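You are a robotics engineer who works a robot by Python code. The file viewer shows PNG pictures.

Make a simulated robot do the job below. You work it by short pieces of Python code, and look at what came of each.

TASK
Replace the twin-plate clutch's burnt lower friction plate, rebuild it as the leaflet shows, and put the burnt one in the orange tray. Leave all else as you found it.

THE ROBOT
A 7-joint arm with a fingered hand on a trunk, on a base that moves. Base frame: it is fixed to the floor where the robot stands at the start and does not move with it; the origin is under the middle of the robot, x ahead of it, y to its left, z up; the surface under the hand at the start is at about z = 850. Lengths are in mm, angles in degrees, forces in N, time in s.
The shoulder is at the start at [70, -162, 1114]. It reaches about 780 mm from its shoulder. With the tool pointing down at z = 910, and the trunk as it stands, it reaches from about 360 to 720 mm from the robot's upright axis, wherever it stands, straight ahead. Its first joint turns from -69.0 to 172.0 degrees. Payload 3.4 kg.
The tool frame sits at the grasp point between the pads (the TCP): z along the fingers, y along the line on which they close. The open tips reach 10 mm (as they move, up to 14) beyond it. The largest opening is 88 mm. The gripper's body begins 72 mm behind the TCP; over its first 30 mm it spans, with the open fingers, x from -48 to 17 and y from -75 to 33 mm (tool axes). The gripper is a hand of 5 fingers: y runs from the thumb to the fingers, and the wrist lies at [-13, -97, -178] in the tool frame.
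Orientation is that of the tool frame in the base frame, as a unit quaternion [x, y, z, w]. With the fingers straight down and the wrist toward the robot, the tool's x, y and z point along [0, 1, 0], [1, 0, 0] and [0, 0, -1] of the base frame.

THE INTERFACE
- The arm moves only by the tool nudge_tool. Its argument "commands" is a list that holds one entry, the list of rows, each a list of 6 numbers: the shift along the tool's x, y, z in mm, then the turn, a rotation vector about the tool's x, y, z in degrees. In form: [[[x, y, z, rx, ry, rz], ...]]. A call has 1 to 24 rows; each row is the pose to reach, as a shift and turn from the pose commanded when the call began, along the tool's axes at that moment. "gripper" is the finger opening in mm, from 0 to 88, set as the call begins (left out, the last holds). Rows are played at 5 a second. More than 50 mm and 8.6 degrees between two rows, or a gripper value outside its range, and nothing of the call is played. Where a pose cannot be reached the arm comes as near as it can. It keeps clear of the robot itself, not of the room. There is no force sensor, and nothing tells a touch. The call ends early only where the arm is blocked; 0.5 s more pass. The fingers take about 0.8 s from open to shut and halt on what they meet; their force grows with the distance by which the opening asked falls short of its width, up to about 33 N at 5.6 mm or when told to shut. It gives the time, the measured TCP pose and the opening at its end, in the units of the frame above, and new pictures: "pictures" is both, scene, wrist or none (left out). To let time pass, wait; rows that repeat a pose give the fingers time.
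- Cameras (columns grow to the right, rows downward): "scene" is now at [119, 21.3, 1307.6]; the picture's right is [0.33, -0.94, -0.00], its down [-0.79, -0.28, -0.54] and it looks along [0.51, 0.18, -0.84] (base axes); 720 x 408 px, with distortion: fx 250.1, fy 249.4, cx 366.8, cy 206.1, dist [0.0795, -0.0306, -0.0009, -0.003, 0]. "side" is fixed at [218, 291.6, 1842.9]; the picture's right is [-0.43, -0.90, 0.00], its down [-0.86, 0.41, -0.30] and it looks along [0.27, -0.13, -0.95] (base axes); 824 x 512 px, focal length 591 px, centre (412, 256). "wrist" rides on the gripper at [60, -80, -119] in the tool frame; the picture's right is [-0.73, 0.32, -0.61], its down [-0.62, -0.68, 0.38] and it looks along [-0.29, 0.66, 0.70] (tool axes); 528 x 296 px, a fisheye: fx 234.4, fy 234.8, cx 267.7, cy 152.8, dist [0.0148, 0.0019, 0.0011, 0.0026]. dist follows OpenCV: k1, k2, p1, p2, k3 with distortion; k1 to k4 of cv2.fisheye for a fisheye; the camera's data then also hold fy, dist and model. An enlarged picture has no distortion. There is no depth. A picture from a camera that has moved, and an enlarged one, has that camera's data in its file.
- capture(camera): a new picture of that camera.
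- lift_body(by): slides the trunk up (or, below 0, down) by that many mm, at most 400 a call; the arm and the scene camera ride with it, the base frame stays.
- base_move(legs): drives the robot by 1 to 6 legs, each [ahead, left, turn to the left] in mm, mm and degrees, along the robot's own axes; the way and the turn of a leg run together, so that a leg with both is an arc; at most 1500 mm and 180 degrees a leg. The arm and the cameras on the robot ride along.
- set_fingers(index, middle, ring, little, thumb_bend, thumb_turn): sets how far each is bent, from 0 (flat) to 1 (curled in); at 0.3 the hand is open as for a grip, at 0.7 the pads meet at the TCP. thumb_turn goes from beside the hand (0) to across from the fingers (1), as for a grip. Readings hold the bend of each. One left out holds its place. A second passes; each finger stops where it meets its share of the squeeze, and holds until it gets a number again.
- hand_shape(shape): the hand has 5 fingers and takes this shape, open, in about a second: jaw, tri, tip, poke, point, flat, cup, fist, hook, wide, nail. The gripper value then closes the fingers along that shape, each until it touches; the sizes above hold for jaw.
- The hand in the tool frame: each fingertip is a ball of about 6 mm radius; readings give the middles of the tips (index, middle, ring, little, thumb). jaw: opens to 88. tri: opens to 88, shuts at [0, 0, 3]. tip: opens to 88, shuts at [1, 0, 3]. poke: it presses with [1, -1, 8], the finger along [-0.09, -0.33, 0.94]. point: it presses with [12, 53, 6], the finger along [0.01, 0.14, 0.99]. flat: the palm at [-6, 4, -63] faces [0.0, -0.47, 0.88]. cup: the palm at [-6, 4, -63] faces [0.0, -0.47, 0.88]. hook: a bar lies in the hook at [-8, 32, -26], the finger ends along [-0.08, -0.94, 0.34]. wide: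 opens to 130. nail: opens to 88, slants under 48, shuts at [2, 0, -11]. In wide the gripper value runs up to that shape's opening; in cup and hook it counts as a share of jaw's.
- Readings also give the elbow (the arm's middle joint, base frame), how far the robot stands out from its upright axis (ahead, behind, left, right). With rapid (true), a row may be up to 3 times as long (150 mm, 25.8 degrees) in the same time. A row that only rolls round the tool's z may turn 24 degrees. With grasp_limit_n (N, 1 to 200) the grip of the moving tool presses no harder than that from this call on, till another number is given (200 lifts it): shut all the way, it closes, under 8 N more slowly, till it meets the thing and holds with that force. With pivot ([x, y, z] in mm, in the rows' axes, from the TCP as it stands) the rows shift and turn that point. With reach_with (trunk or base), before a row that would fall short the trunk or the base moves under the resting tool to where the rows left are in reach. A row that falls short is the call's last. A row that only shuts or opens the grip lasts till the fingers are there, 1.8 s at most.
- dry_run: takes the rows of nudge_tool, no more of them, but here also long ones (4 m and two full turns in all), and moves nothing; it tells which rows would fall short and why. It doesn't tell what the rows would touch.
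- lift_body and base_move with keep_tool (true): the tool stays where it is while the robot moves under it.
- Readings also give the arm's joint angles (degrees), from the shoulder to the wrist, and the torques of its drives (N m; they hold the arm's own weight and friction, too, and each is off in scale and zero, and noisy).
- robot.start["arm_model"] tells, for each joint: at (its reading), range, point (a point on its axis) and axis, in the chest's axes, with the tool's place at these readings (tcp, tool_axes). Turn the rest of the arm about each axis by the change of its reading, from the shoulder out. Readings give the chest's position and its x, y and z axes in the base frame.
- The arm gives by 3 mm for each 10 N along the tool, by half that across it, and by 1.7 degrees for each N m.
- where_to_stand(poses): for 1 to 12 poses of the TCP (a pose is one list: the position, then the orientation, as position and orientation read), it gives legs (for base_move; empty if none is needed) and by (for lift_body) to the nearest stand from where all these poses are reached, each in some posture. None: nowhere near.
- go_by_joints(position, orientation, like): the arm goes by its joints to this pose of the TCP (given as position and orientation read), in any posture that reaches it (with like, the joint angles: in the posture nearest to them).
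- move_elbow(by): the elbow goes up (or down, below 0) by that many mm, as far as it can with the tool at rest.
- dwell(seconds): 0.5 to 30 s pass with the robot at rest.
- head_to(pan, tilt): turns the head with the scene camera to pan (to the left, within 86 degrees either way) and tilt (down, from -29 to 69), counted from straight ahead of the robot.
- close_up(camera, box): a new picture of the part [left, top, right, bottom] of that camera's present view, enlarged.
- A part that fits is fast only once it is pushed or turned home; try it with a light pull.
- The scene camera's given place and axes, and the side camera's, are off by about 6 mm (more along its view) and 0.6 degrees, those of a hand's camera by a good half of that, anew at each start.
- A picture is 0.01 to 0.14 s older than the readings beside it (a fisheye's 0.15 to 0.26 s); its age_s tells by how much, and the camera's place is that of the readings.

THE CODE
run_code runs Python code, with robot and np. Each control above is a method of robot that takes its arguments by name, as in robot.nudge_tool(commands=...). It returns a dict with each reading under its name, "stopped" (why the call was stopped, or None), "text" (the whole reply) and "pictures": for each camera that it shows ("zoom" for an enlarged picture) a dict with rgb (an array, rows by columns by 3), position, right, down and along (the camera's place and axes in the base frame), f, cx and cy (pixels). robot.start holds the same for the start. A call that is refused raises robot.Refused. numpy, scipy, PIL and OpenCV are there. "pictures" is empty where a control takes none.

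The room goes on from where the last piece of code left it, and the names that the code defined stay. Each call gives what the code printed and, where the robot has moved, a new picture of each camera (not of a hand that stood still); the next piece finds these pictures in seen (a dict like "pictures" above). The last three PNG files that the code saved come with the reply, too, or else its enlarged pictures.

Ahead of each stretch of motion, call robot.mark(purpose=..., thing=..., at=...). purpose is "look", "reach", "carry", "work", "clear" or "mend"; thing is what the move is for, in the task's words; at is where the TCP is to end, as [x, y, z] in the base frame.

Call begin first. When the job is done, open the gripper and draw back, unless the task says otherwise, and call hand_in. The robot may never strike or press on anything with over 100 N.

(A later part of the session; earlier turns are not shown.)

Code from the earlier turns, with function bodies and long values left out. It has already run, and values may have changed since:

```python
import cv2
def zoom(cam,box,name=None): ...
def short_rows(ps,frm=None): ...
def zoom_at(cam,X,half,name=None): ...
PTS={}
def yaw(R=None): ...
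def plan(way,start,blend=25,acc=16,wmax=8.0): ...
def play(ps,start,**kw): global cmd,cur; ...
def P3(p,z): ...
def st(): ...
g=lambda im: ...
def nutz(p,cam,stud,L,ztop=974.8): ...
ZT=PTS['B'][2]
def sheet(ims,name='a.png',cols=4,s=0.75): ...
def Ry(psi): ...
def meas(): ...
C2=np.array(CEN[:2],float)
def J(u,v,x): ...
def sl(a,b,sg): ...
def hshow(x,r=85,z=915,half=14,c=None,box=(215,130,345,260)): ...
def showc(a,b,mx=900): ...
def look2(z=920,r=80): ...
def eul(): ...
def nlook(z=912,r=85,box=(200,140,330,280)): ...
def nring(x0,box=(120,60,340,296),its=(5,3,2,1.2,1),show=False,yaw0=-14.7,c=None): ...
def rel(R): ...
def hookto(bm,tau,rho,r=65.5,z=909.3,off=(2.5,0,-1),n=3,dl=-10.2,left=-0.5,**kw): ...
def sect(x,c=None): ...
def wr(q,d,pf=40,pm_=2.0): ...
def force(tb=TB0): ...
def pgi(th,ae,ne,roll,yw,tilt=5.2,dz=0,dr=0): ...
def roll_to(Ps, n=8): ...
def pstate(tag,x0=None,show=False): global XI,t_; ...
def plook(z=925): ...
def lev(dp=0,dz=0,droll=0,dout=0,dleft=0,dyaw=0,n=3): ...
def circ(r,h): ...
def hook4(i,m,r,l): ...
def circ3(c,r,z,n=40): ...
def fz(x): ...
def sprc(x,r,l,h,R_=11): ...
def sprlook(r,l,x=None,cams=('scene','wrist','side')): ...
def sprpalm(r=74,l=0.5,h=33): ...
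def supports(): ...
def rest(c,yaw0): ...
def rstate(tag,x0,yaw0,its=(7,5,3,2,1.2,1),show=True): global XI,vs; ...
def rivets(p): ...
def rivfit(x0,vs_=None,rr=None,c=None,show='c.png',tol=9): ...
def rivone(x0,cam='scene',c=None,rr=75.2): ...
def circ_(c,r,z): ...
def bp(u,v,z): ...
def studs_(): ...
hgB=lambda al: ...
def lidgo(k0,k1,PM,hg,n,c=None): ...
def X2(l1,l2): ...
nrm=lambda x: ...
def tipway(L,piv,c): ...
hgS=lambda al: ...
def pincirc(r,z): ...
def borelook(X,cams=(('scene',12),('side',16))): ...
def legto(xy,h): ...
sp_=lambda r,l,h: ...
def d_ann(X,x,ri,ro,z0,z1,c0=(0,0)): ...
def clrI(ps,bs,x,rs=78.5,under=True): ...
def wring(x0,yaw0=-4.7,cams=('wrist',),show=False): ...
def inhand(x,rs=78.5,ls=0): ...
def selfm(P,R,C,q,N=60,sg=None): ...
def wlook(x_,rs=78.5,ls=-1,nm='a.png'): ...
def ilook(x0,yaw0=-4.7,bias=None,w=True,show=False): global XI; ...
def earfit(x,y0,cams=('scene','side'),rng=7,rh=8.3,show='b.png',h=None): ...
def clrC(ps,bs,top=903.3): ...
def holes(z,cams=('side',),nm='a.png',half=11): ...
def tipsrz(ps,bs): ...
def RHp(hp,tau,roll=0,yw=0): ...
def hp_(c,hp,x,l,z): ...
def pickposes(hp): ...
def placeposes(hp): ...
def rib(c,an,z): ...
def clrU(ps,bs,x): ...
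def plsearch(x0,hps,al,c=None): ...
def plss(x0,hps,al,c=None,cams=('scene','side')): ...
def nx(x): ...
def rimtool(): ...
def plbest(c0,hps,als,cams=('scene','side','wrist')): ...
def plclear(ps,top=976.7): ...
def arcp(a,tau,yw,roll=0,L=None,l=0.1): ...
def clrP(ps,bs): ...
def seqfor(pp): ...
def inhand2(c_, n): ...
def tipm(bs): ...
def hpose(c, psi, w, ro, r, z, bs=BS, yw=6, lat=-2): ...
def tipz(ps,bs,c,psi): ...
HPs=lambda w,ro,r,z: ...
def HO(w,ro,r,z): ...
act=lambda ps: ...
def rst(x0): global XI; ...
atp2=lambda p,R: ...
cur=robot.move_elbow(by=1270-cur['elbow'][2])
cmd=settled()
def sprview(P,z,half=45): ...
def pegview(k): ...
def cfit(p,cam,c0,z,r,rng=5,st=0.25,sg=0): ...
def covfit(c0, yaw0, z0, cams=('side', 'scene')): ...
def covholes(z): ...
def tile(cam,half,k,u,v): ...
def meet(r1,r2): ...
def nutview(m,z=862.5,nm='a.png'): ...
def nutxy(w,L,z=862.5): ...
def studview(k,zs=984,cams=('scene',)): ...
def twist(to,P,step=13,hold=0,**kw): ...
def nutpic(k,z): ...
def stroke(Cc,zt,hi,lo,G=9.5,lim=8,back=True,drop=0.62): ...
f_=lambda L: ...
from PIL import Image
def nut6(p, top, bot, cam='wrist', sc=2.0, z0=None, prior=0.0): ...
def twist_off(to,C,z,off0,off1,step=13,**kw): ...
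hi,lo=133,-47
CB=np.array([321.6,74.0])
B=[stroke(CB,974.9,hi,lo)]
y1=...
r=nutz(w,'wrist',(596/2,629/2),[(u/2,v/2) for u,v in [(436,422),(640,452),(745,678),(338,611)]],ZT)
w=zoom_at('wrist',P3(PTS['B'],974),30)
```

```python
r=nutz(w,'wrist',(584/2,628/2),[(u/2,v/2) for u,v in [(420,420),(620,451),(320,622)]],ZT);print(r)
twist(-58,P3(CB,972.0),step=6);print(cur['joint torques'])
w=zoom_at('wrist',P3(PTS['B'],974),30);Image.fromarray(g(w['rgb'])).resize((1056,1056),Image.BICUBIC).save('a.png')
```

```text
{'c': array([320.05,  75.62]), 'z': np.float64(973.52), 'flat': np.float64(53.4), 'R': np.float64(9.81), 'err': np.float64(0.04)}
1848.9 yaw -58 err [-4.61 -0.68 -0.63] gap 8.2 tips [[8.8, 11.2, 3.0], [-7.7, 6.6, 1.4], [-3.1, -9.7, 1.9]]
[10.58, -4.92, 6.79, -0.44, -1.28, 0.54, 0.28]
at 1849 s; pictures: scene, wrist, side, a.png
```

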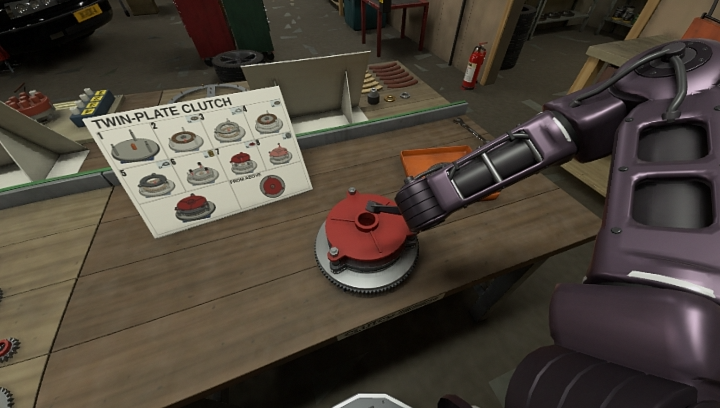

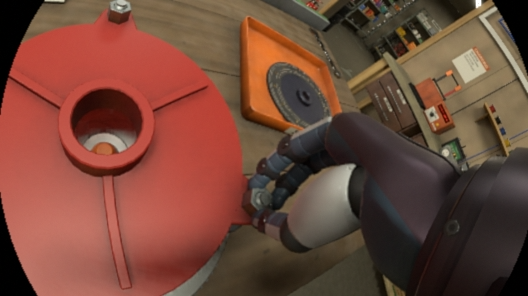

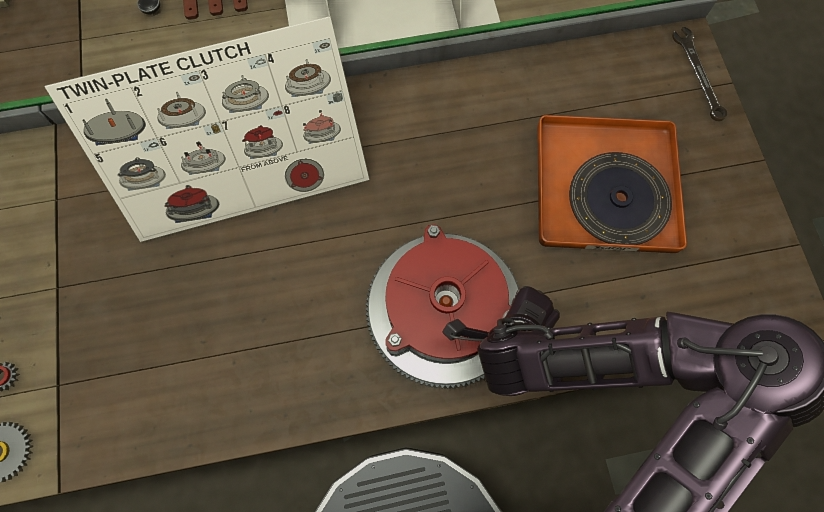

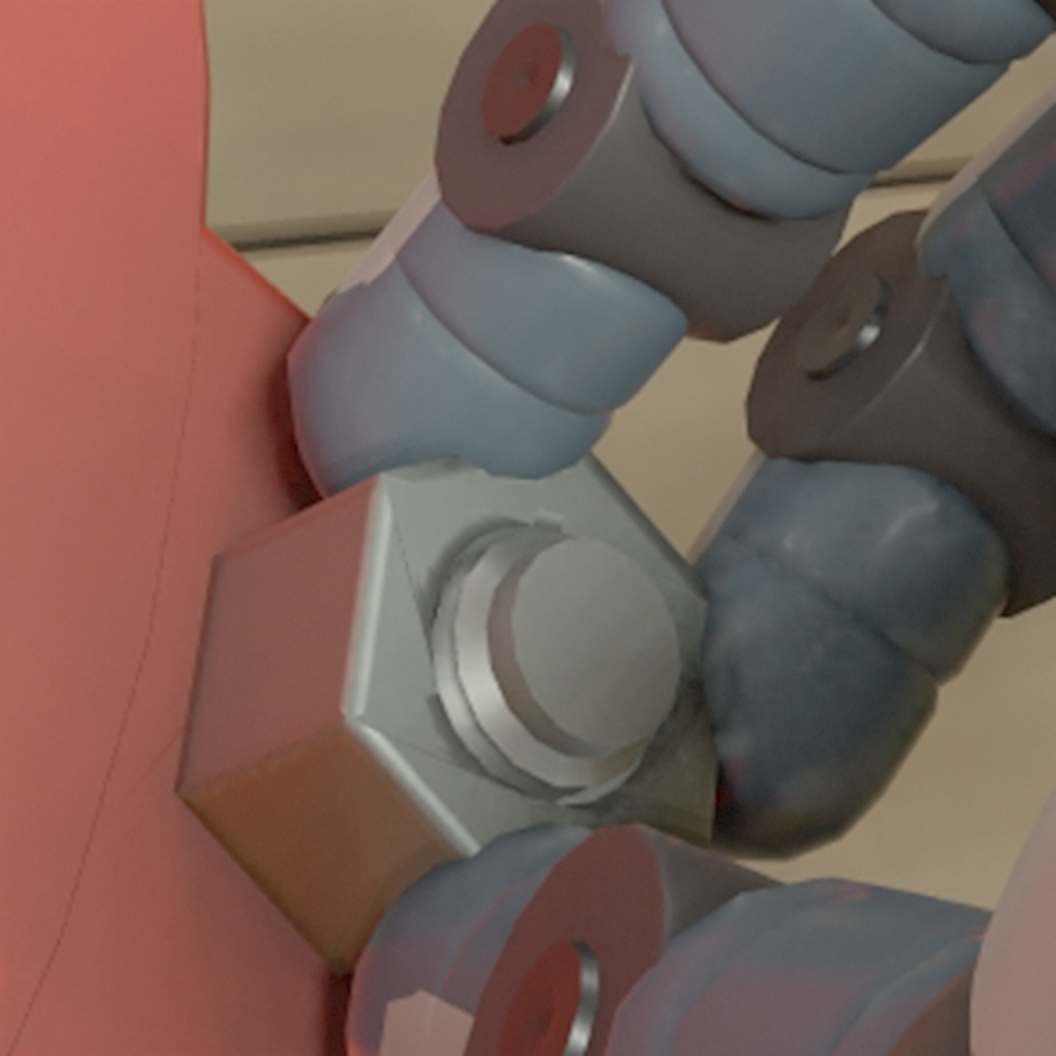

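```python
r=nutz(w,'wrist',(595/2,646/2),[(u/2,v/2) for u,v in [(378,474),(344,720),(712,842)]],ZT);print(r)
ims=[]
for nm in ('ZA','ZB','ZC','C1A','C1B','C1C'):
    p_=globals()[nm];print(nm,p_['rgb'].shape,np.round(p_['position']),p_.get('f'))
    ims.append(cv2.resize(g(p_['rgb']),(720,int(720*p_['rgb'].shape[0]/p_['rgb'].shape[1]))))
h=max(i.shape[0] for i in ims);ims=[np.pad(i,((0,h-i.shape[0]),(0,0),(0,0))) for i in ims]
sheet(ims,'a.png',cols=3,s=0.8)
```

```text
{'c': array([319.76,  75.81]), 'z': np.float64(973.74), 'flat': np.float64(49.3), 'R': np.float64(9.83), 'err': np.float64(0.3)}
ZA (512, 824, 3) [ 218.  292. 1843.] 9452.6
ZB (512, 824, 3) [ 218.  292. 1843.] 9452.6
ZC (512, 824, 3) [ 218.  292. 1843.] 9452.6
C1A (411, 720, 3) [ 119.   21. 1308.] 3489.9
C1B (411, 720, 3) [ 119.   21. 1308.] 3421.8
C1C (411, 720, 3) [ 119.   21. 1308.] 3441.1
at 1849 s; pictures: a.png
```

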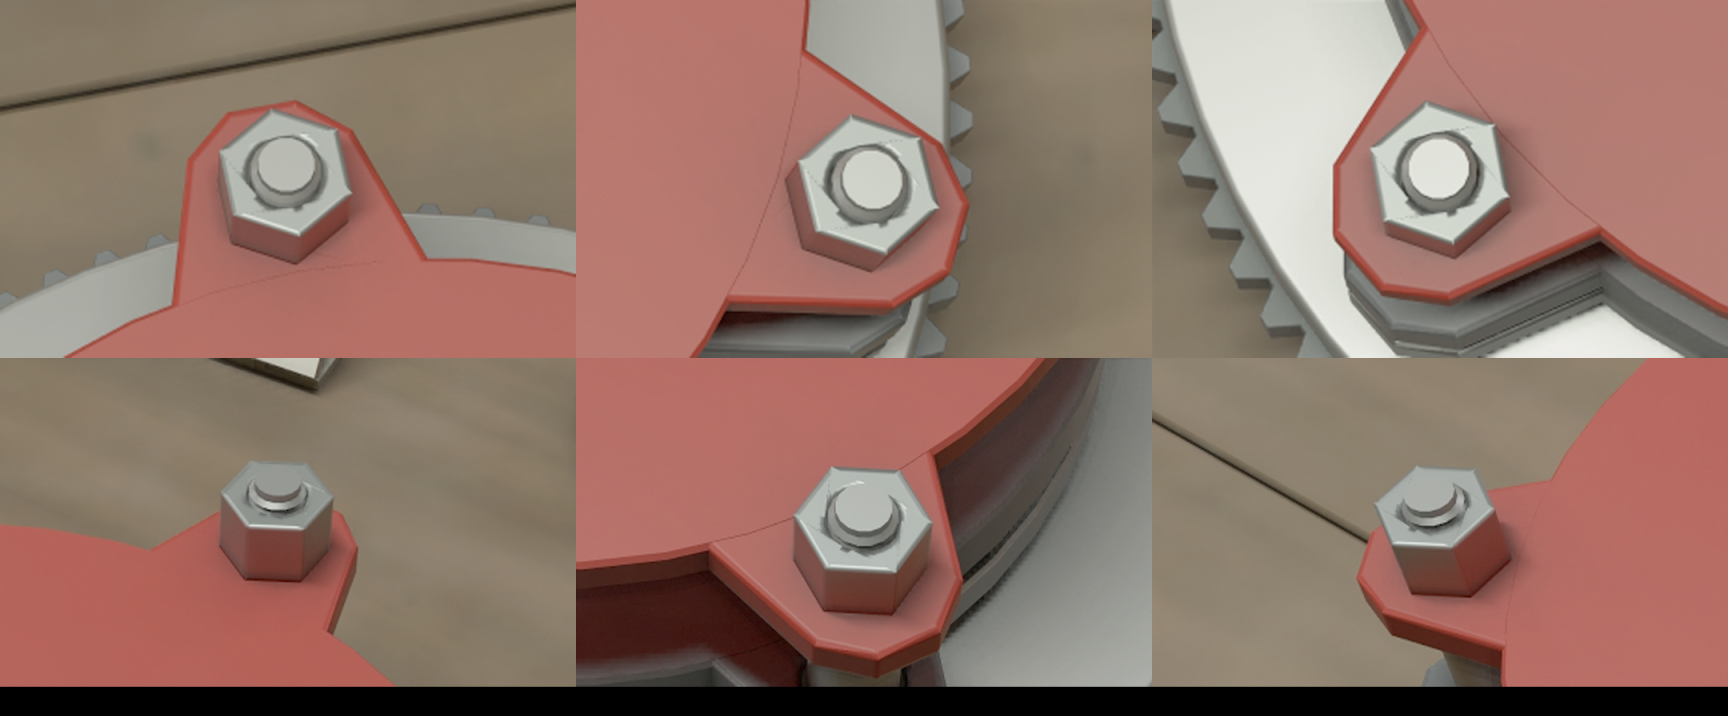

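```python
END=np.array([255.,10.,1095.])
robot.mark(purpose='clear',thing='clutch',at=END.tolist())
way=[(P3(CB,1005),Ry(-57),14,12),(END,Ry(-30),35)]
ps=[cmd]+plan(way,cmd,25,16,8.0);print(len(ps),[p[0].round(0).tolist() for p in ps])
sh,t=short_rows(ps,cmd);print(sh,t)
if not sh:
    play(ps,cmd,gripper=50,grasp_limit_n=200);st()
    zs_=[zoom_at('side',P3(PTS[k],972),16) for k in 'ABC']+[zoom_at('scene',P3(PTS[k],972),10) for k in 'ABC']
    ims=[cv2.resize(g(p_['rgb']),(720,int(720*p_['rgb'].shape[0]/p_['rgb'].shape[1]))) for p_ in zs_]
    h=max(i.shape[0] for i in ims);ims=[np.pad(i,((0,h-i.shape[0]),(0,0),(0,0))) for i in ims]
    sheet(ims,'a.png',cols=3,s=0.8)
    z=zoom_at('scene',P3(C2,930),60);Image.fromarray(g(z['rgb'])).save('b.png')
    z=zoom('side',[130,150,340,240]);Image.fromarray(g(z['rgb'])).save('c.png')
```

```text
9 [[322.0, 74.0, 972.0], [322.0, 74.0, 984.0], [321.0, 74.0, 997.0], [318.0, 70.0, 1010.0], [306.0, 59.0, 1026.0], [289.0, 42.0, 1050.0], [272.0, 26.0, 1073.0], [260.0, 15.0, 1088.0], [255.0, 10.0, 1095.0]]
[6, 7, 8, 9] would fall short: row 6, 7, 8, 9 (row 6: joint 3, 4, 6 at its end (1 is at the shoulder); short by 24.0 mm and 5.0 degrees; another posture of the arm reaches the last pose; with reach_with the robot looks for a place from which the rows are in reach)
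fingertips at the last pose, as now bent (base frame): [[268.0, 14.0, 1093.0], [256.0, 1.0, 1094.0], [240.0, -5.0, 1151.0], [235.0, -13.0, 1155.0], [244.0, 14.0, 1095.0]]
at 1849 s; pictures: scene, wrist, side
```

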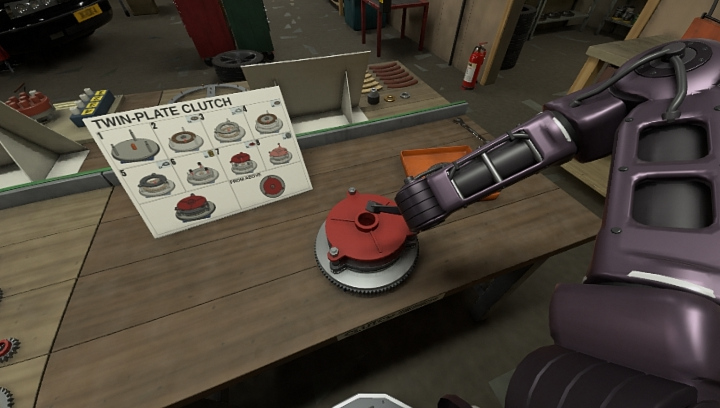

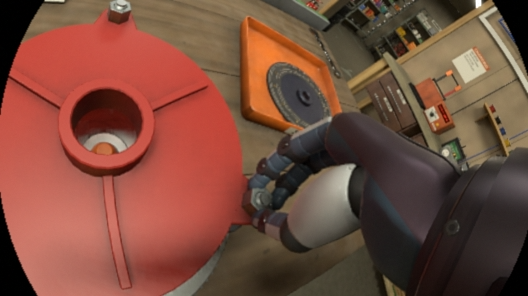

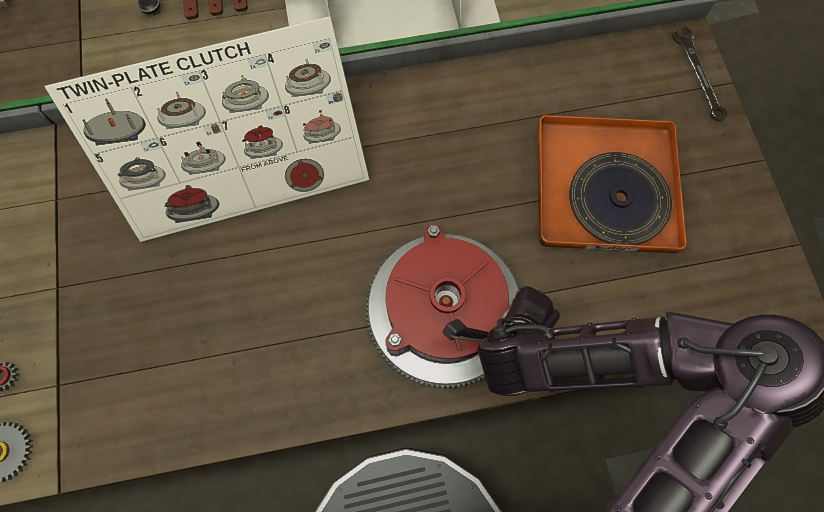

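```python
for END,ye in (([270,-10,1070],0),([280,-30,1080],-10),([290,-40,1080],-20),([260,0,1060],10),([300,-50,1090],0)):
    END=np.array(END,float)
    way=[(P3(CB,1005),Ry(-52),14,12),(END,Ry(ye),35)]
    ps=[cmd]+plan(way,cmd,25,16,8.0)
    sh,t=short_rows(ps,cmd);print(END,ye,len(ps),sh,t[:150])
```

```text
[ 270.  -10. 1070.] 0 12 [] every row is in reach
fingertips at the last pose, as now bent (base frame): [[280.0, 0.0, 1068.0], [276.0, -17.0, 1069.0], [265.0, -30.0, 1126.0], [2
[ 280.  -30. 1080.] -10 11 [] every row is in reach
fingertips at the last pose, as now bent (base frame): [[292.0, -22.0, 1078.0], [285.0, -38.0, 1079.0], [272.0, -49.0, 1136.0], 
[ 290.  -40. 1080.] -20 10 [] every row is in reach
fingertips at the last pose, as now bent (base frame): [[303.0, -34.0, 1078.0], [293.0, -49.0, 1079.0], [278.0, -57.0, 1136.0], 
[ 260.    0. 1060.] 10 13 [] every row is in reach
fingertips at the last pose, as now bent (base frame): [[268.0, 12.0, 1058.0], [267.0, -6.0, 1059.0], [259.0, -20.0, 1116.0], [2
[ 300.  -50. 1090.] 0 12 [] every row is in reach
fingertips at the last pose, as now bent (base frame): [[310.0, -40.0, 1088.0], [306.0, -57.0, 1089.0], [295.0, -70.0, 1146.0],
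at 1849 s; pictures: scene, wrist, side
```

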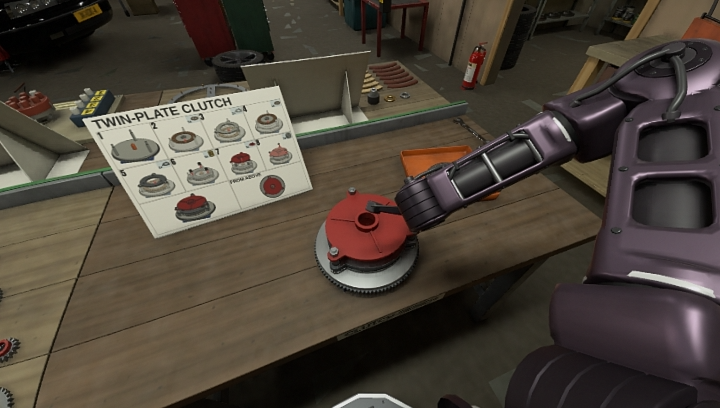

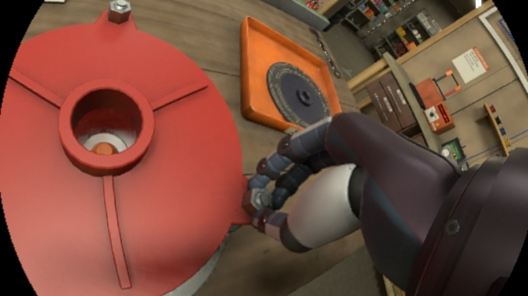

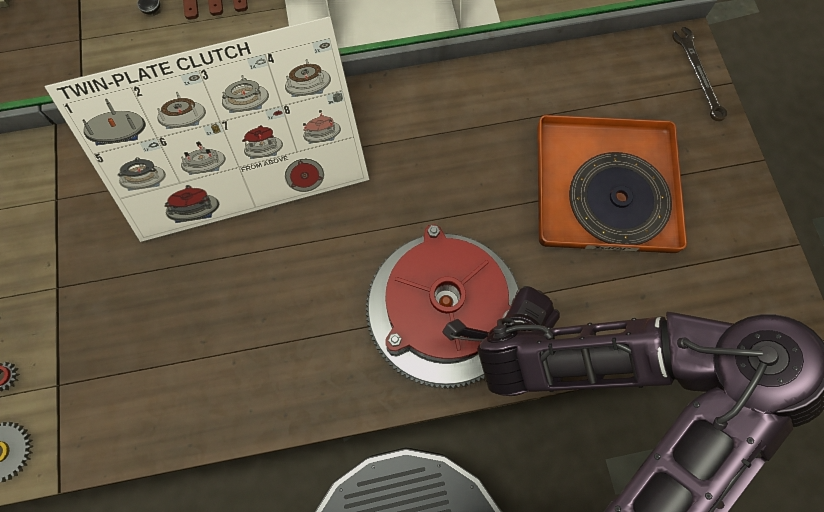

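```python
END=np.array([280.,-30.,1080.])
robot.mark(purpose='clear',thing='clutch',at=END.tolist())
way=[(P3(CB,1003),Ry(-57.5),14,10),(END,Ry(-10),35)]
ps=[cmd]+plan(way,cmd,25,16,8.0);print(len(ps),[(p[0].round(0).tolist(),round(yaw(p[1]))) for p in ps])
sh,t=short_rows(ps,cmd);print(sh,t[:100])
if not sh:
    play(ps,cmd,gripper=50,grasp_limit_n=200);st()
    zs_=[zoom_at('side',P3(PTS[k],972),16) for k in 'ABC']+[zoom_at('scene',P3(PTS[k],972),10) for k in 'ABC']
    ims=[cv2.resize(g(p_['rgb']),(720,int(720*p_['rgb'].shape[0]/p_['rgb'].shape[1]))) for p_ in zs_]
    h=max(i.shape[0] for i in ims);ims=[np.pad(i,((0,h-i.shape[0]),(0,0),(0,0))) for i in ims]
    sheet(ims,'a.png',cols=3,s=0.8)
    z=zoom_at('scene',P3(C2,930),60);Image.fromarray(g(z['rgb'])).save('b.png')
    z=zoom('side',[130,150,340,240]);Image.fromarray(g(z['rgb'])).save('c.png')
```

```text
12 [([322.0, 74.0, 972.0], -58), ([322.0, 74.0, 983.0], -58), ([322.0, 74.0, 996.0], -58), ([320.0, 70.0, 1005.0], -56), ([316.0, 61.0, 1013.0], -51), ([310.0, 46.0, 1024.0], -45), ([304.0, 30.0, 1036.0], -37), ([297.0, 14.0, 1048.0], -30), ([291.0, -2.0, 1060.0], -23), ([285.0, -17.0, 1070.0], -16), ([282.0, -26.0, 1077.0], -12), ([280.0, -30.0, 1080.0], -10)]
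[] every row is in reach
fingertips at the last pose, as now bent (base frame): [[292.0, -22.0, 1078.0]
t 1853.2 tcp [ 281.15  -28.65 1081.81] yaw -10.1 tilt [-0.12 -0.06] err [1.15 1.35 1.81] (end [1.1 0.7 0.8] ) gap 49.7 q [130.8, 99.7, -116.0, 124.7, 78.0, -71.6, 24.2] tq [3.51, -7.96, 5.57, -0.1, -0.12, 0.45, 0.02]
at 1853 s; pictures: scene, wrist, side, a.png, b.png, c.png
```

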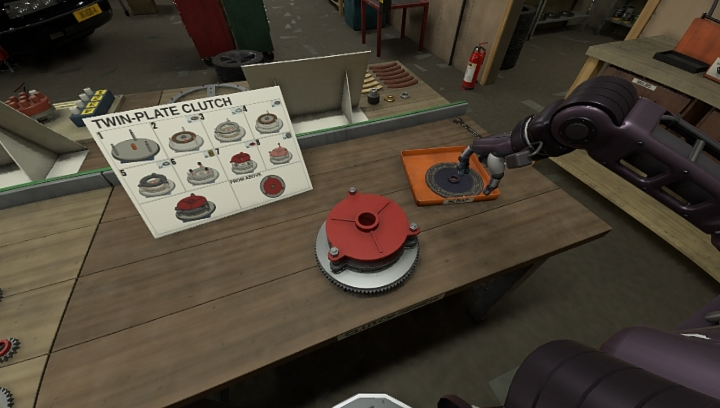

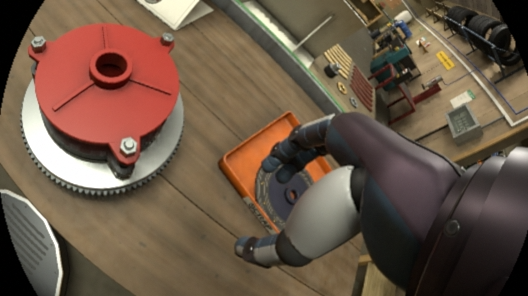

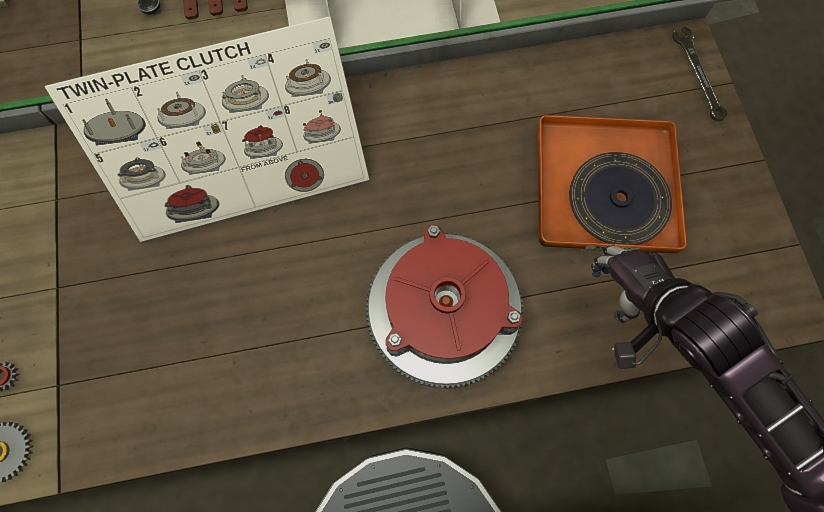

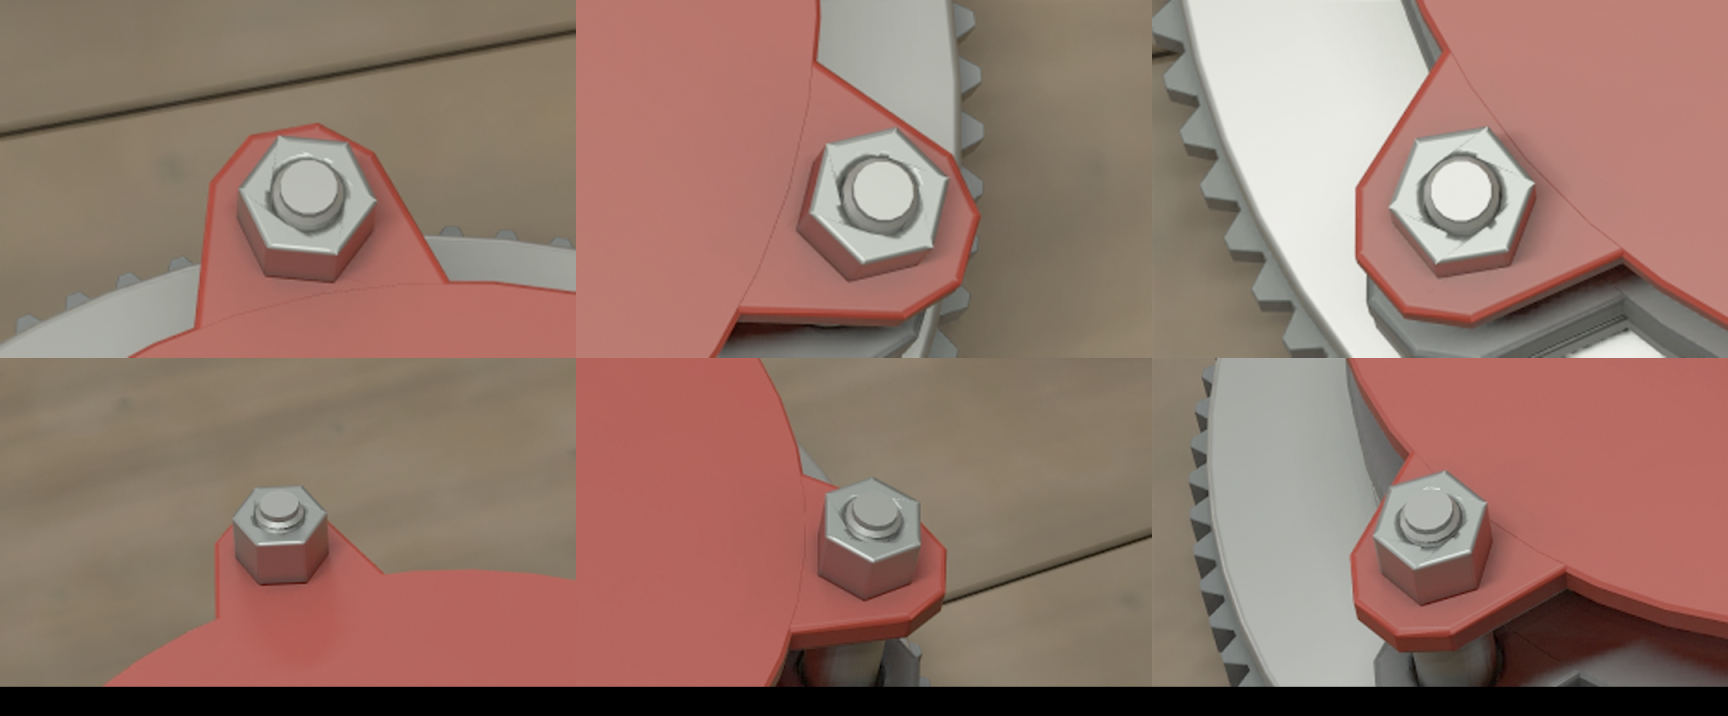

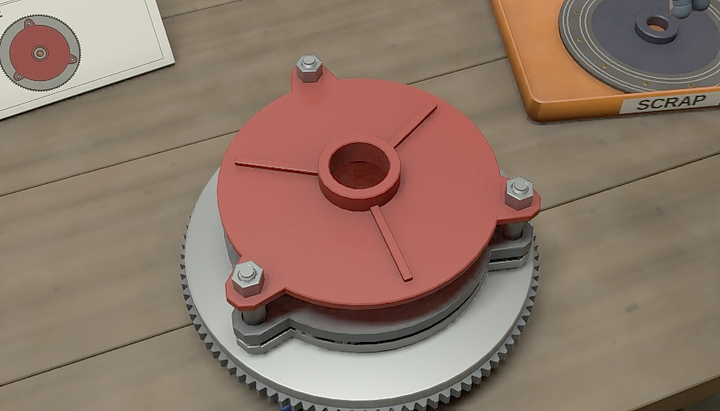

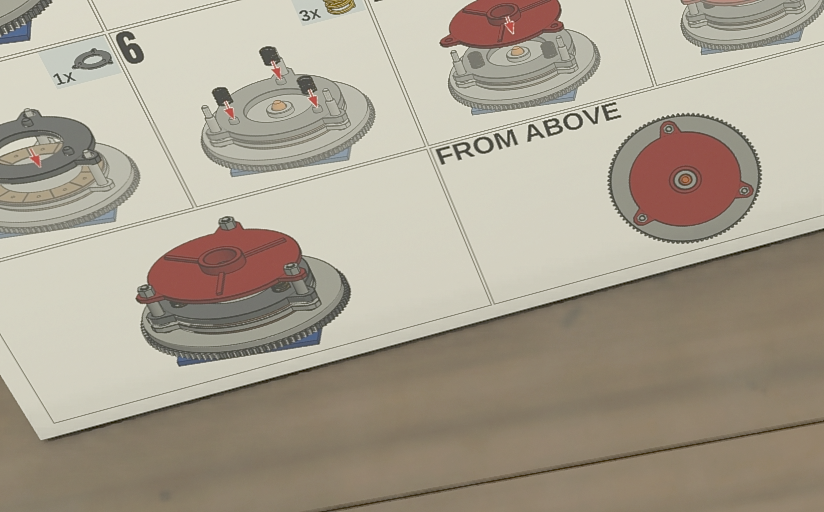

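```python
s0=robot.start['pictures']['side']['rgb'];s1=robot.capture(camera='side')['pictures']['side']['rgb']
a=cv2.GaussianBlur(s0,(3,3),0).astype(float);b=cv2.GaussianBlur(s1,(3,3),0).astype(float)
b*=np.median(a)/np.median(b)
d=np.clip(np.abs(a-b).max(2)*4,0,255).astype(np.uint8)
Image.fromarray(np.vstack([np.hstack([s0,s1]),np.hstack([np.dstack([d]*3),np.zeros_like(s0)])])).save('a.png')
z=zoom('side',[520,105,710,262]);Image.fromarray(g(z['rgb'])).save('b.png')
print(cur['finger_gap'],meas()[0])
```

```text
49.7 [ 281.13  -28.98 1081.3 ]
at 1853 s; pictures: a.png, b.png
```

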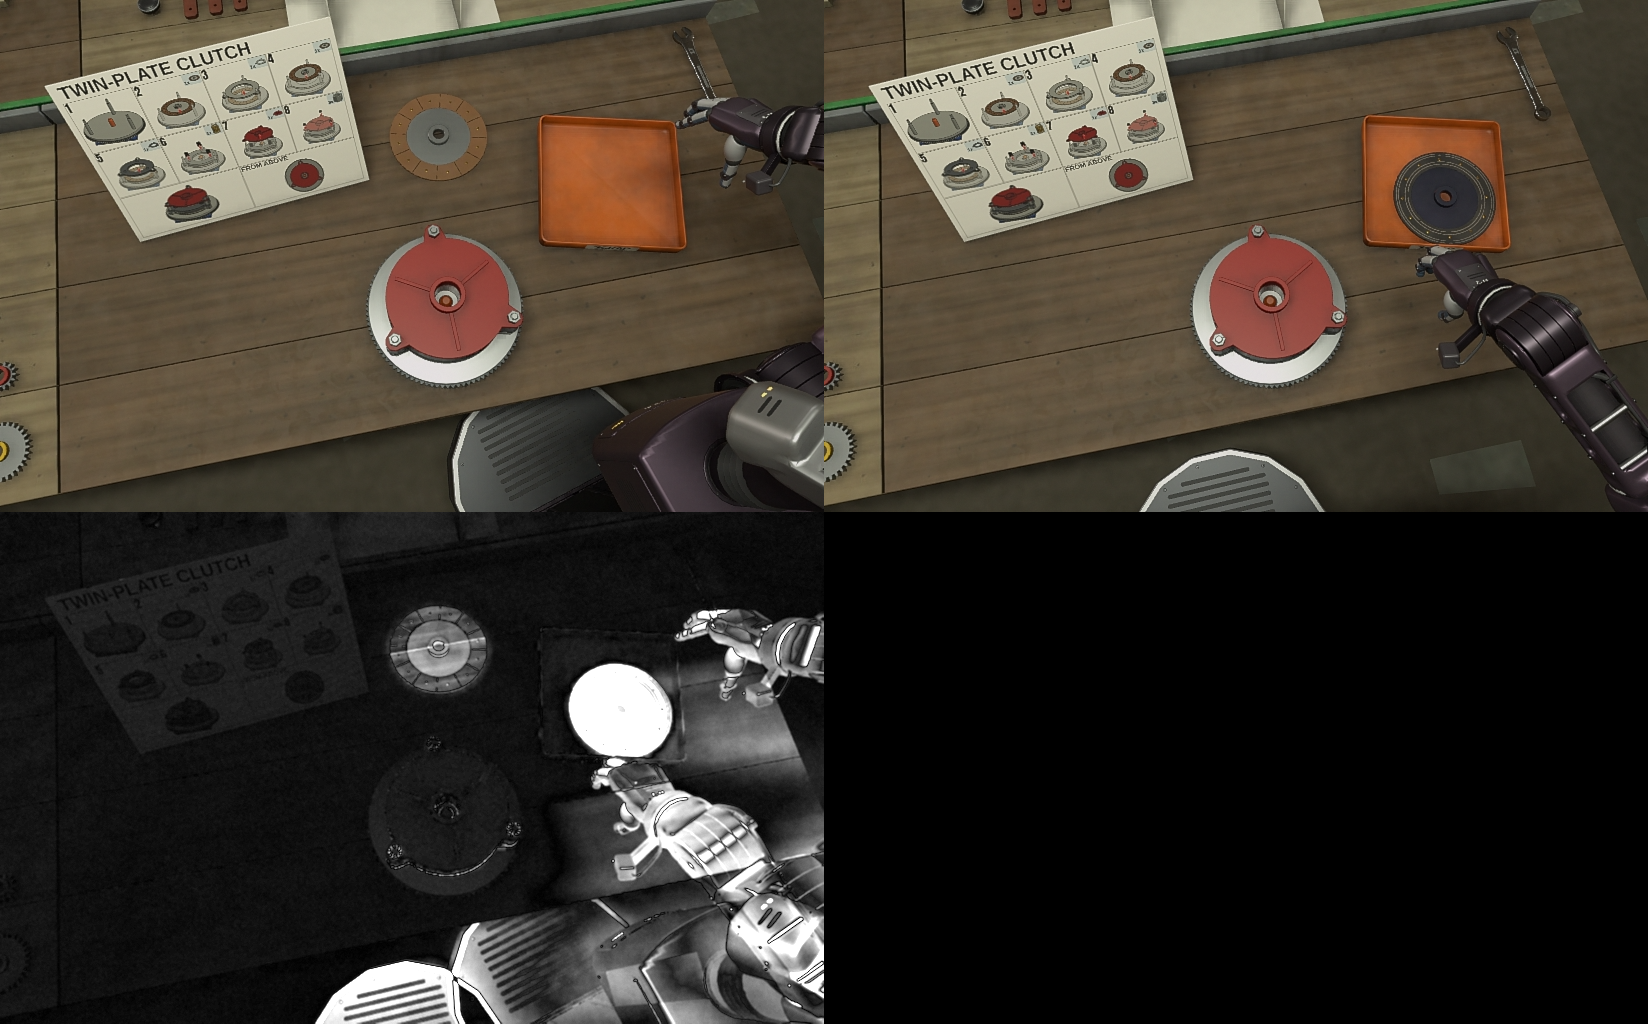

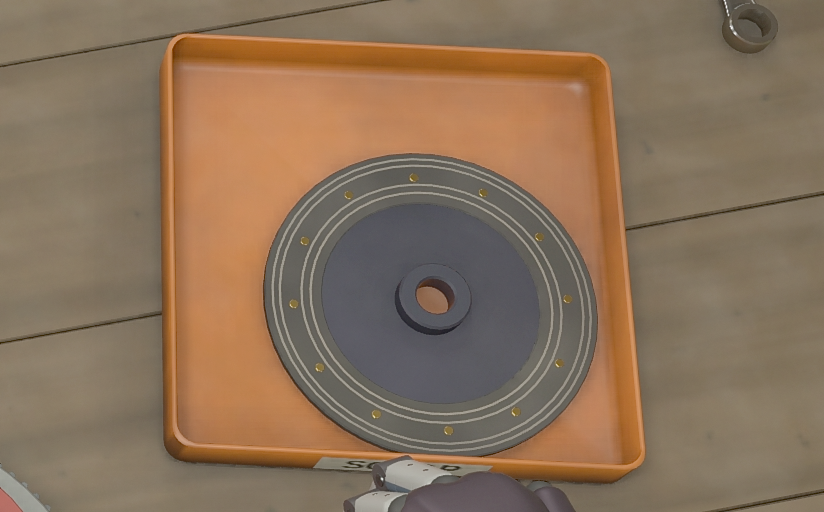

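```python
a_=cv2.resize(s0[310:385,375:535],None,fx=7,fy=7,interpolation=cv2.INTER_CUBIC);b_=cv2.resize(s1[310:385,375:535],None,fx=7,fy=7,interpolation=cv2.INTER_CUBIC)
Image.fromarray(np.vstack([g(a_),g(b_)])).save('a.png')
z1_=zoom('scene',[322,235,425,290]);Image.fromarray(g(z1_['rgb'])).resize((1440,822),Image.BICUBIC).save('b.png')
z2_=zoom('wrist',[70,120,170,200]);Image.fromarray(g(z2_['rgb'])).resize((1056,int(1056*z2_['rgb'].shape[0]/z2_['rgb'].shape[1])),Image.BICUBIC).save('c.png')
```

```text
at 1853 s; pictures: a.png, b.png, c.png
```

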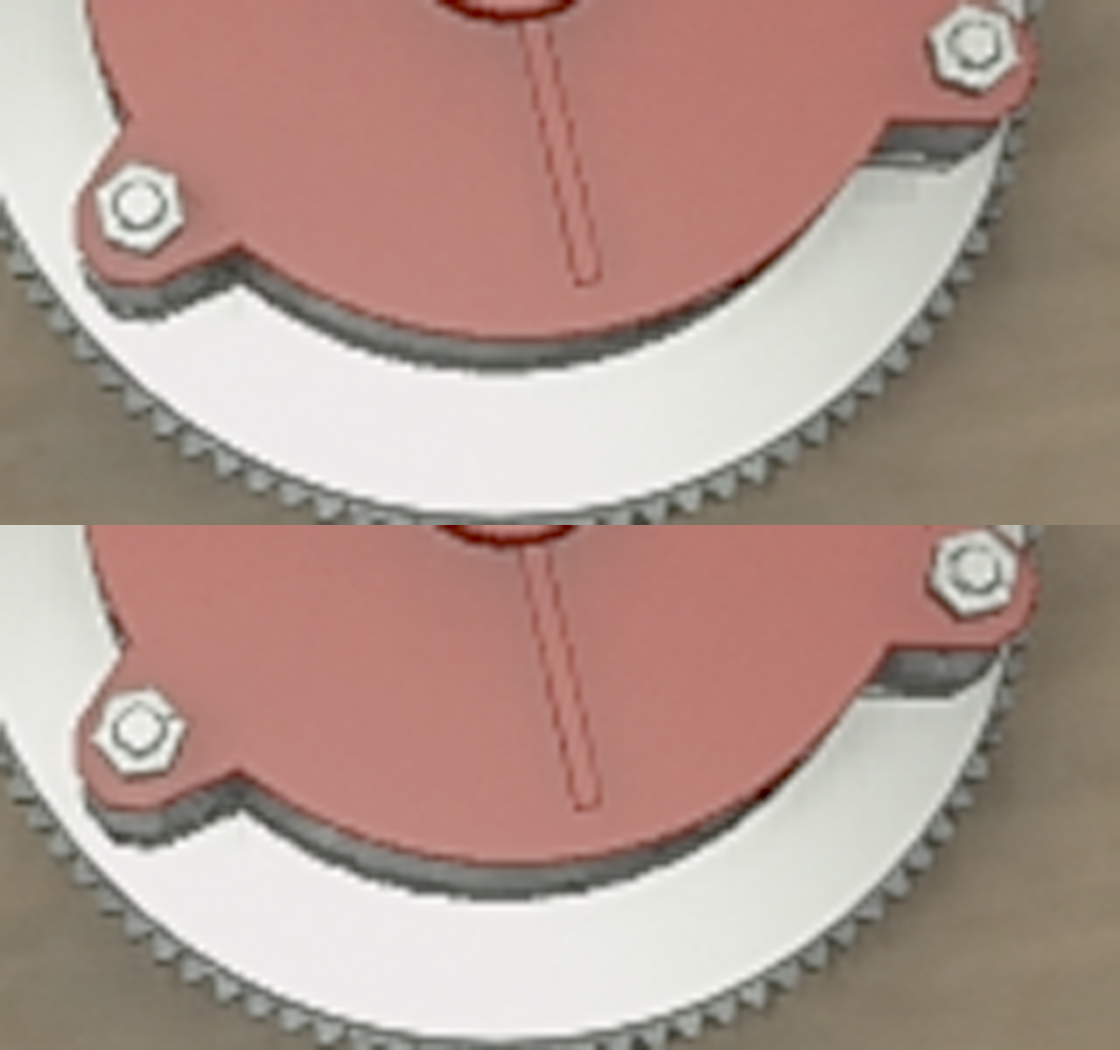

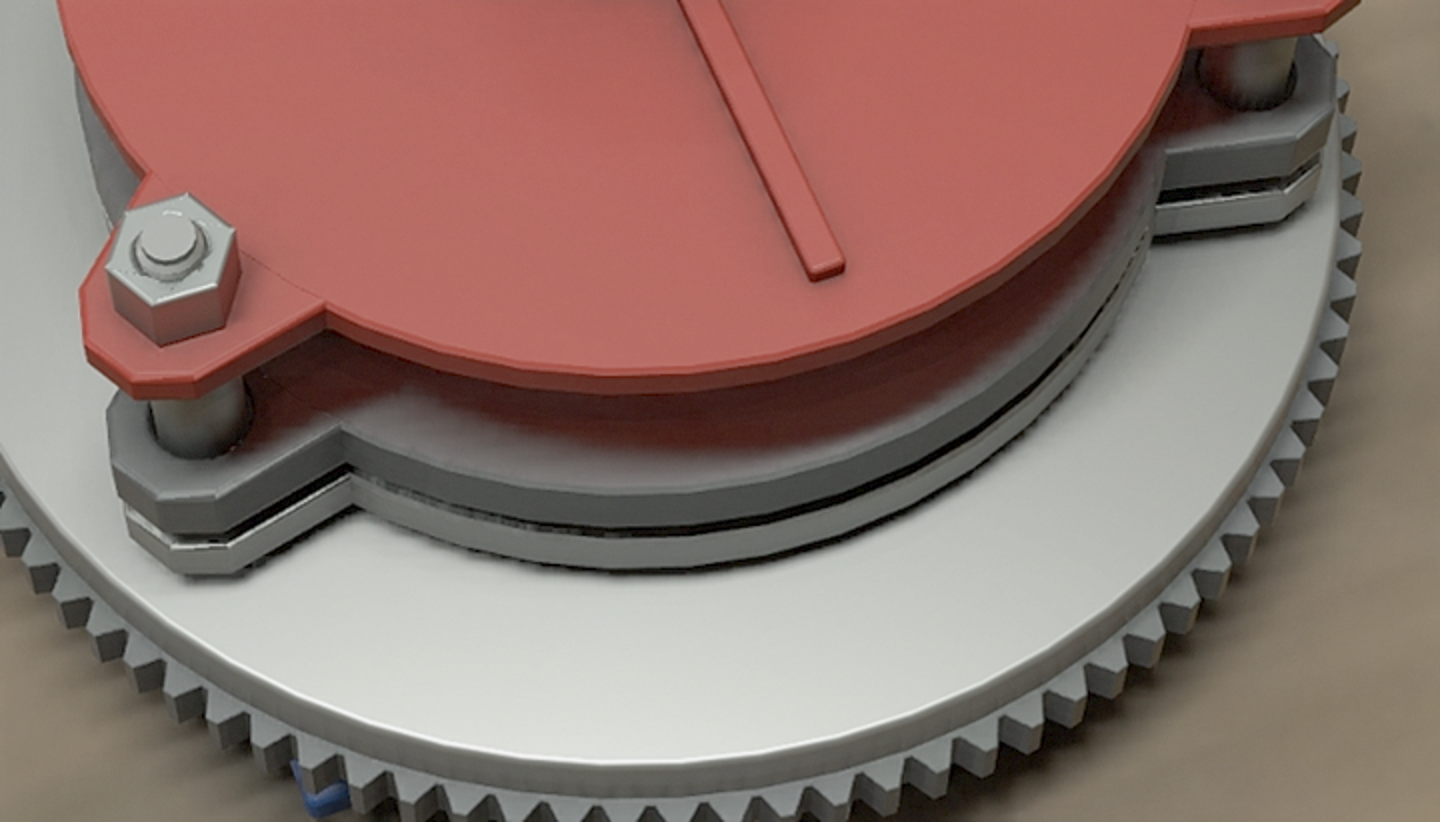

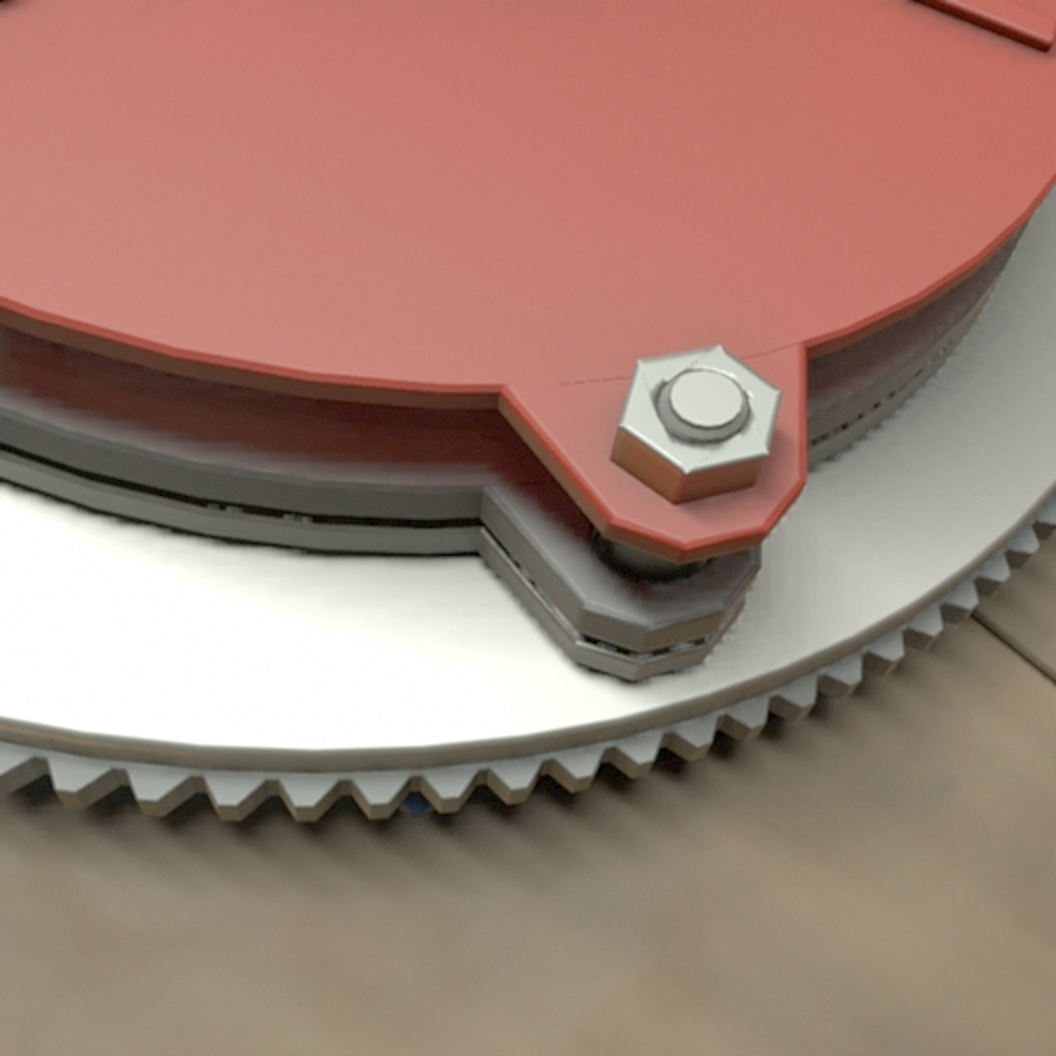

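Request:
hand_in()

```text
Handed in.
```

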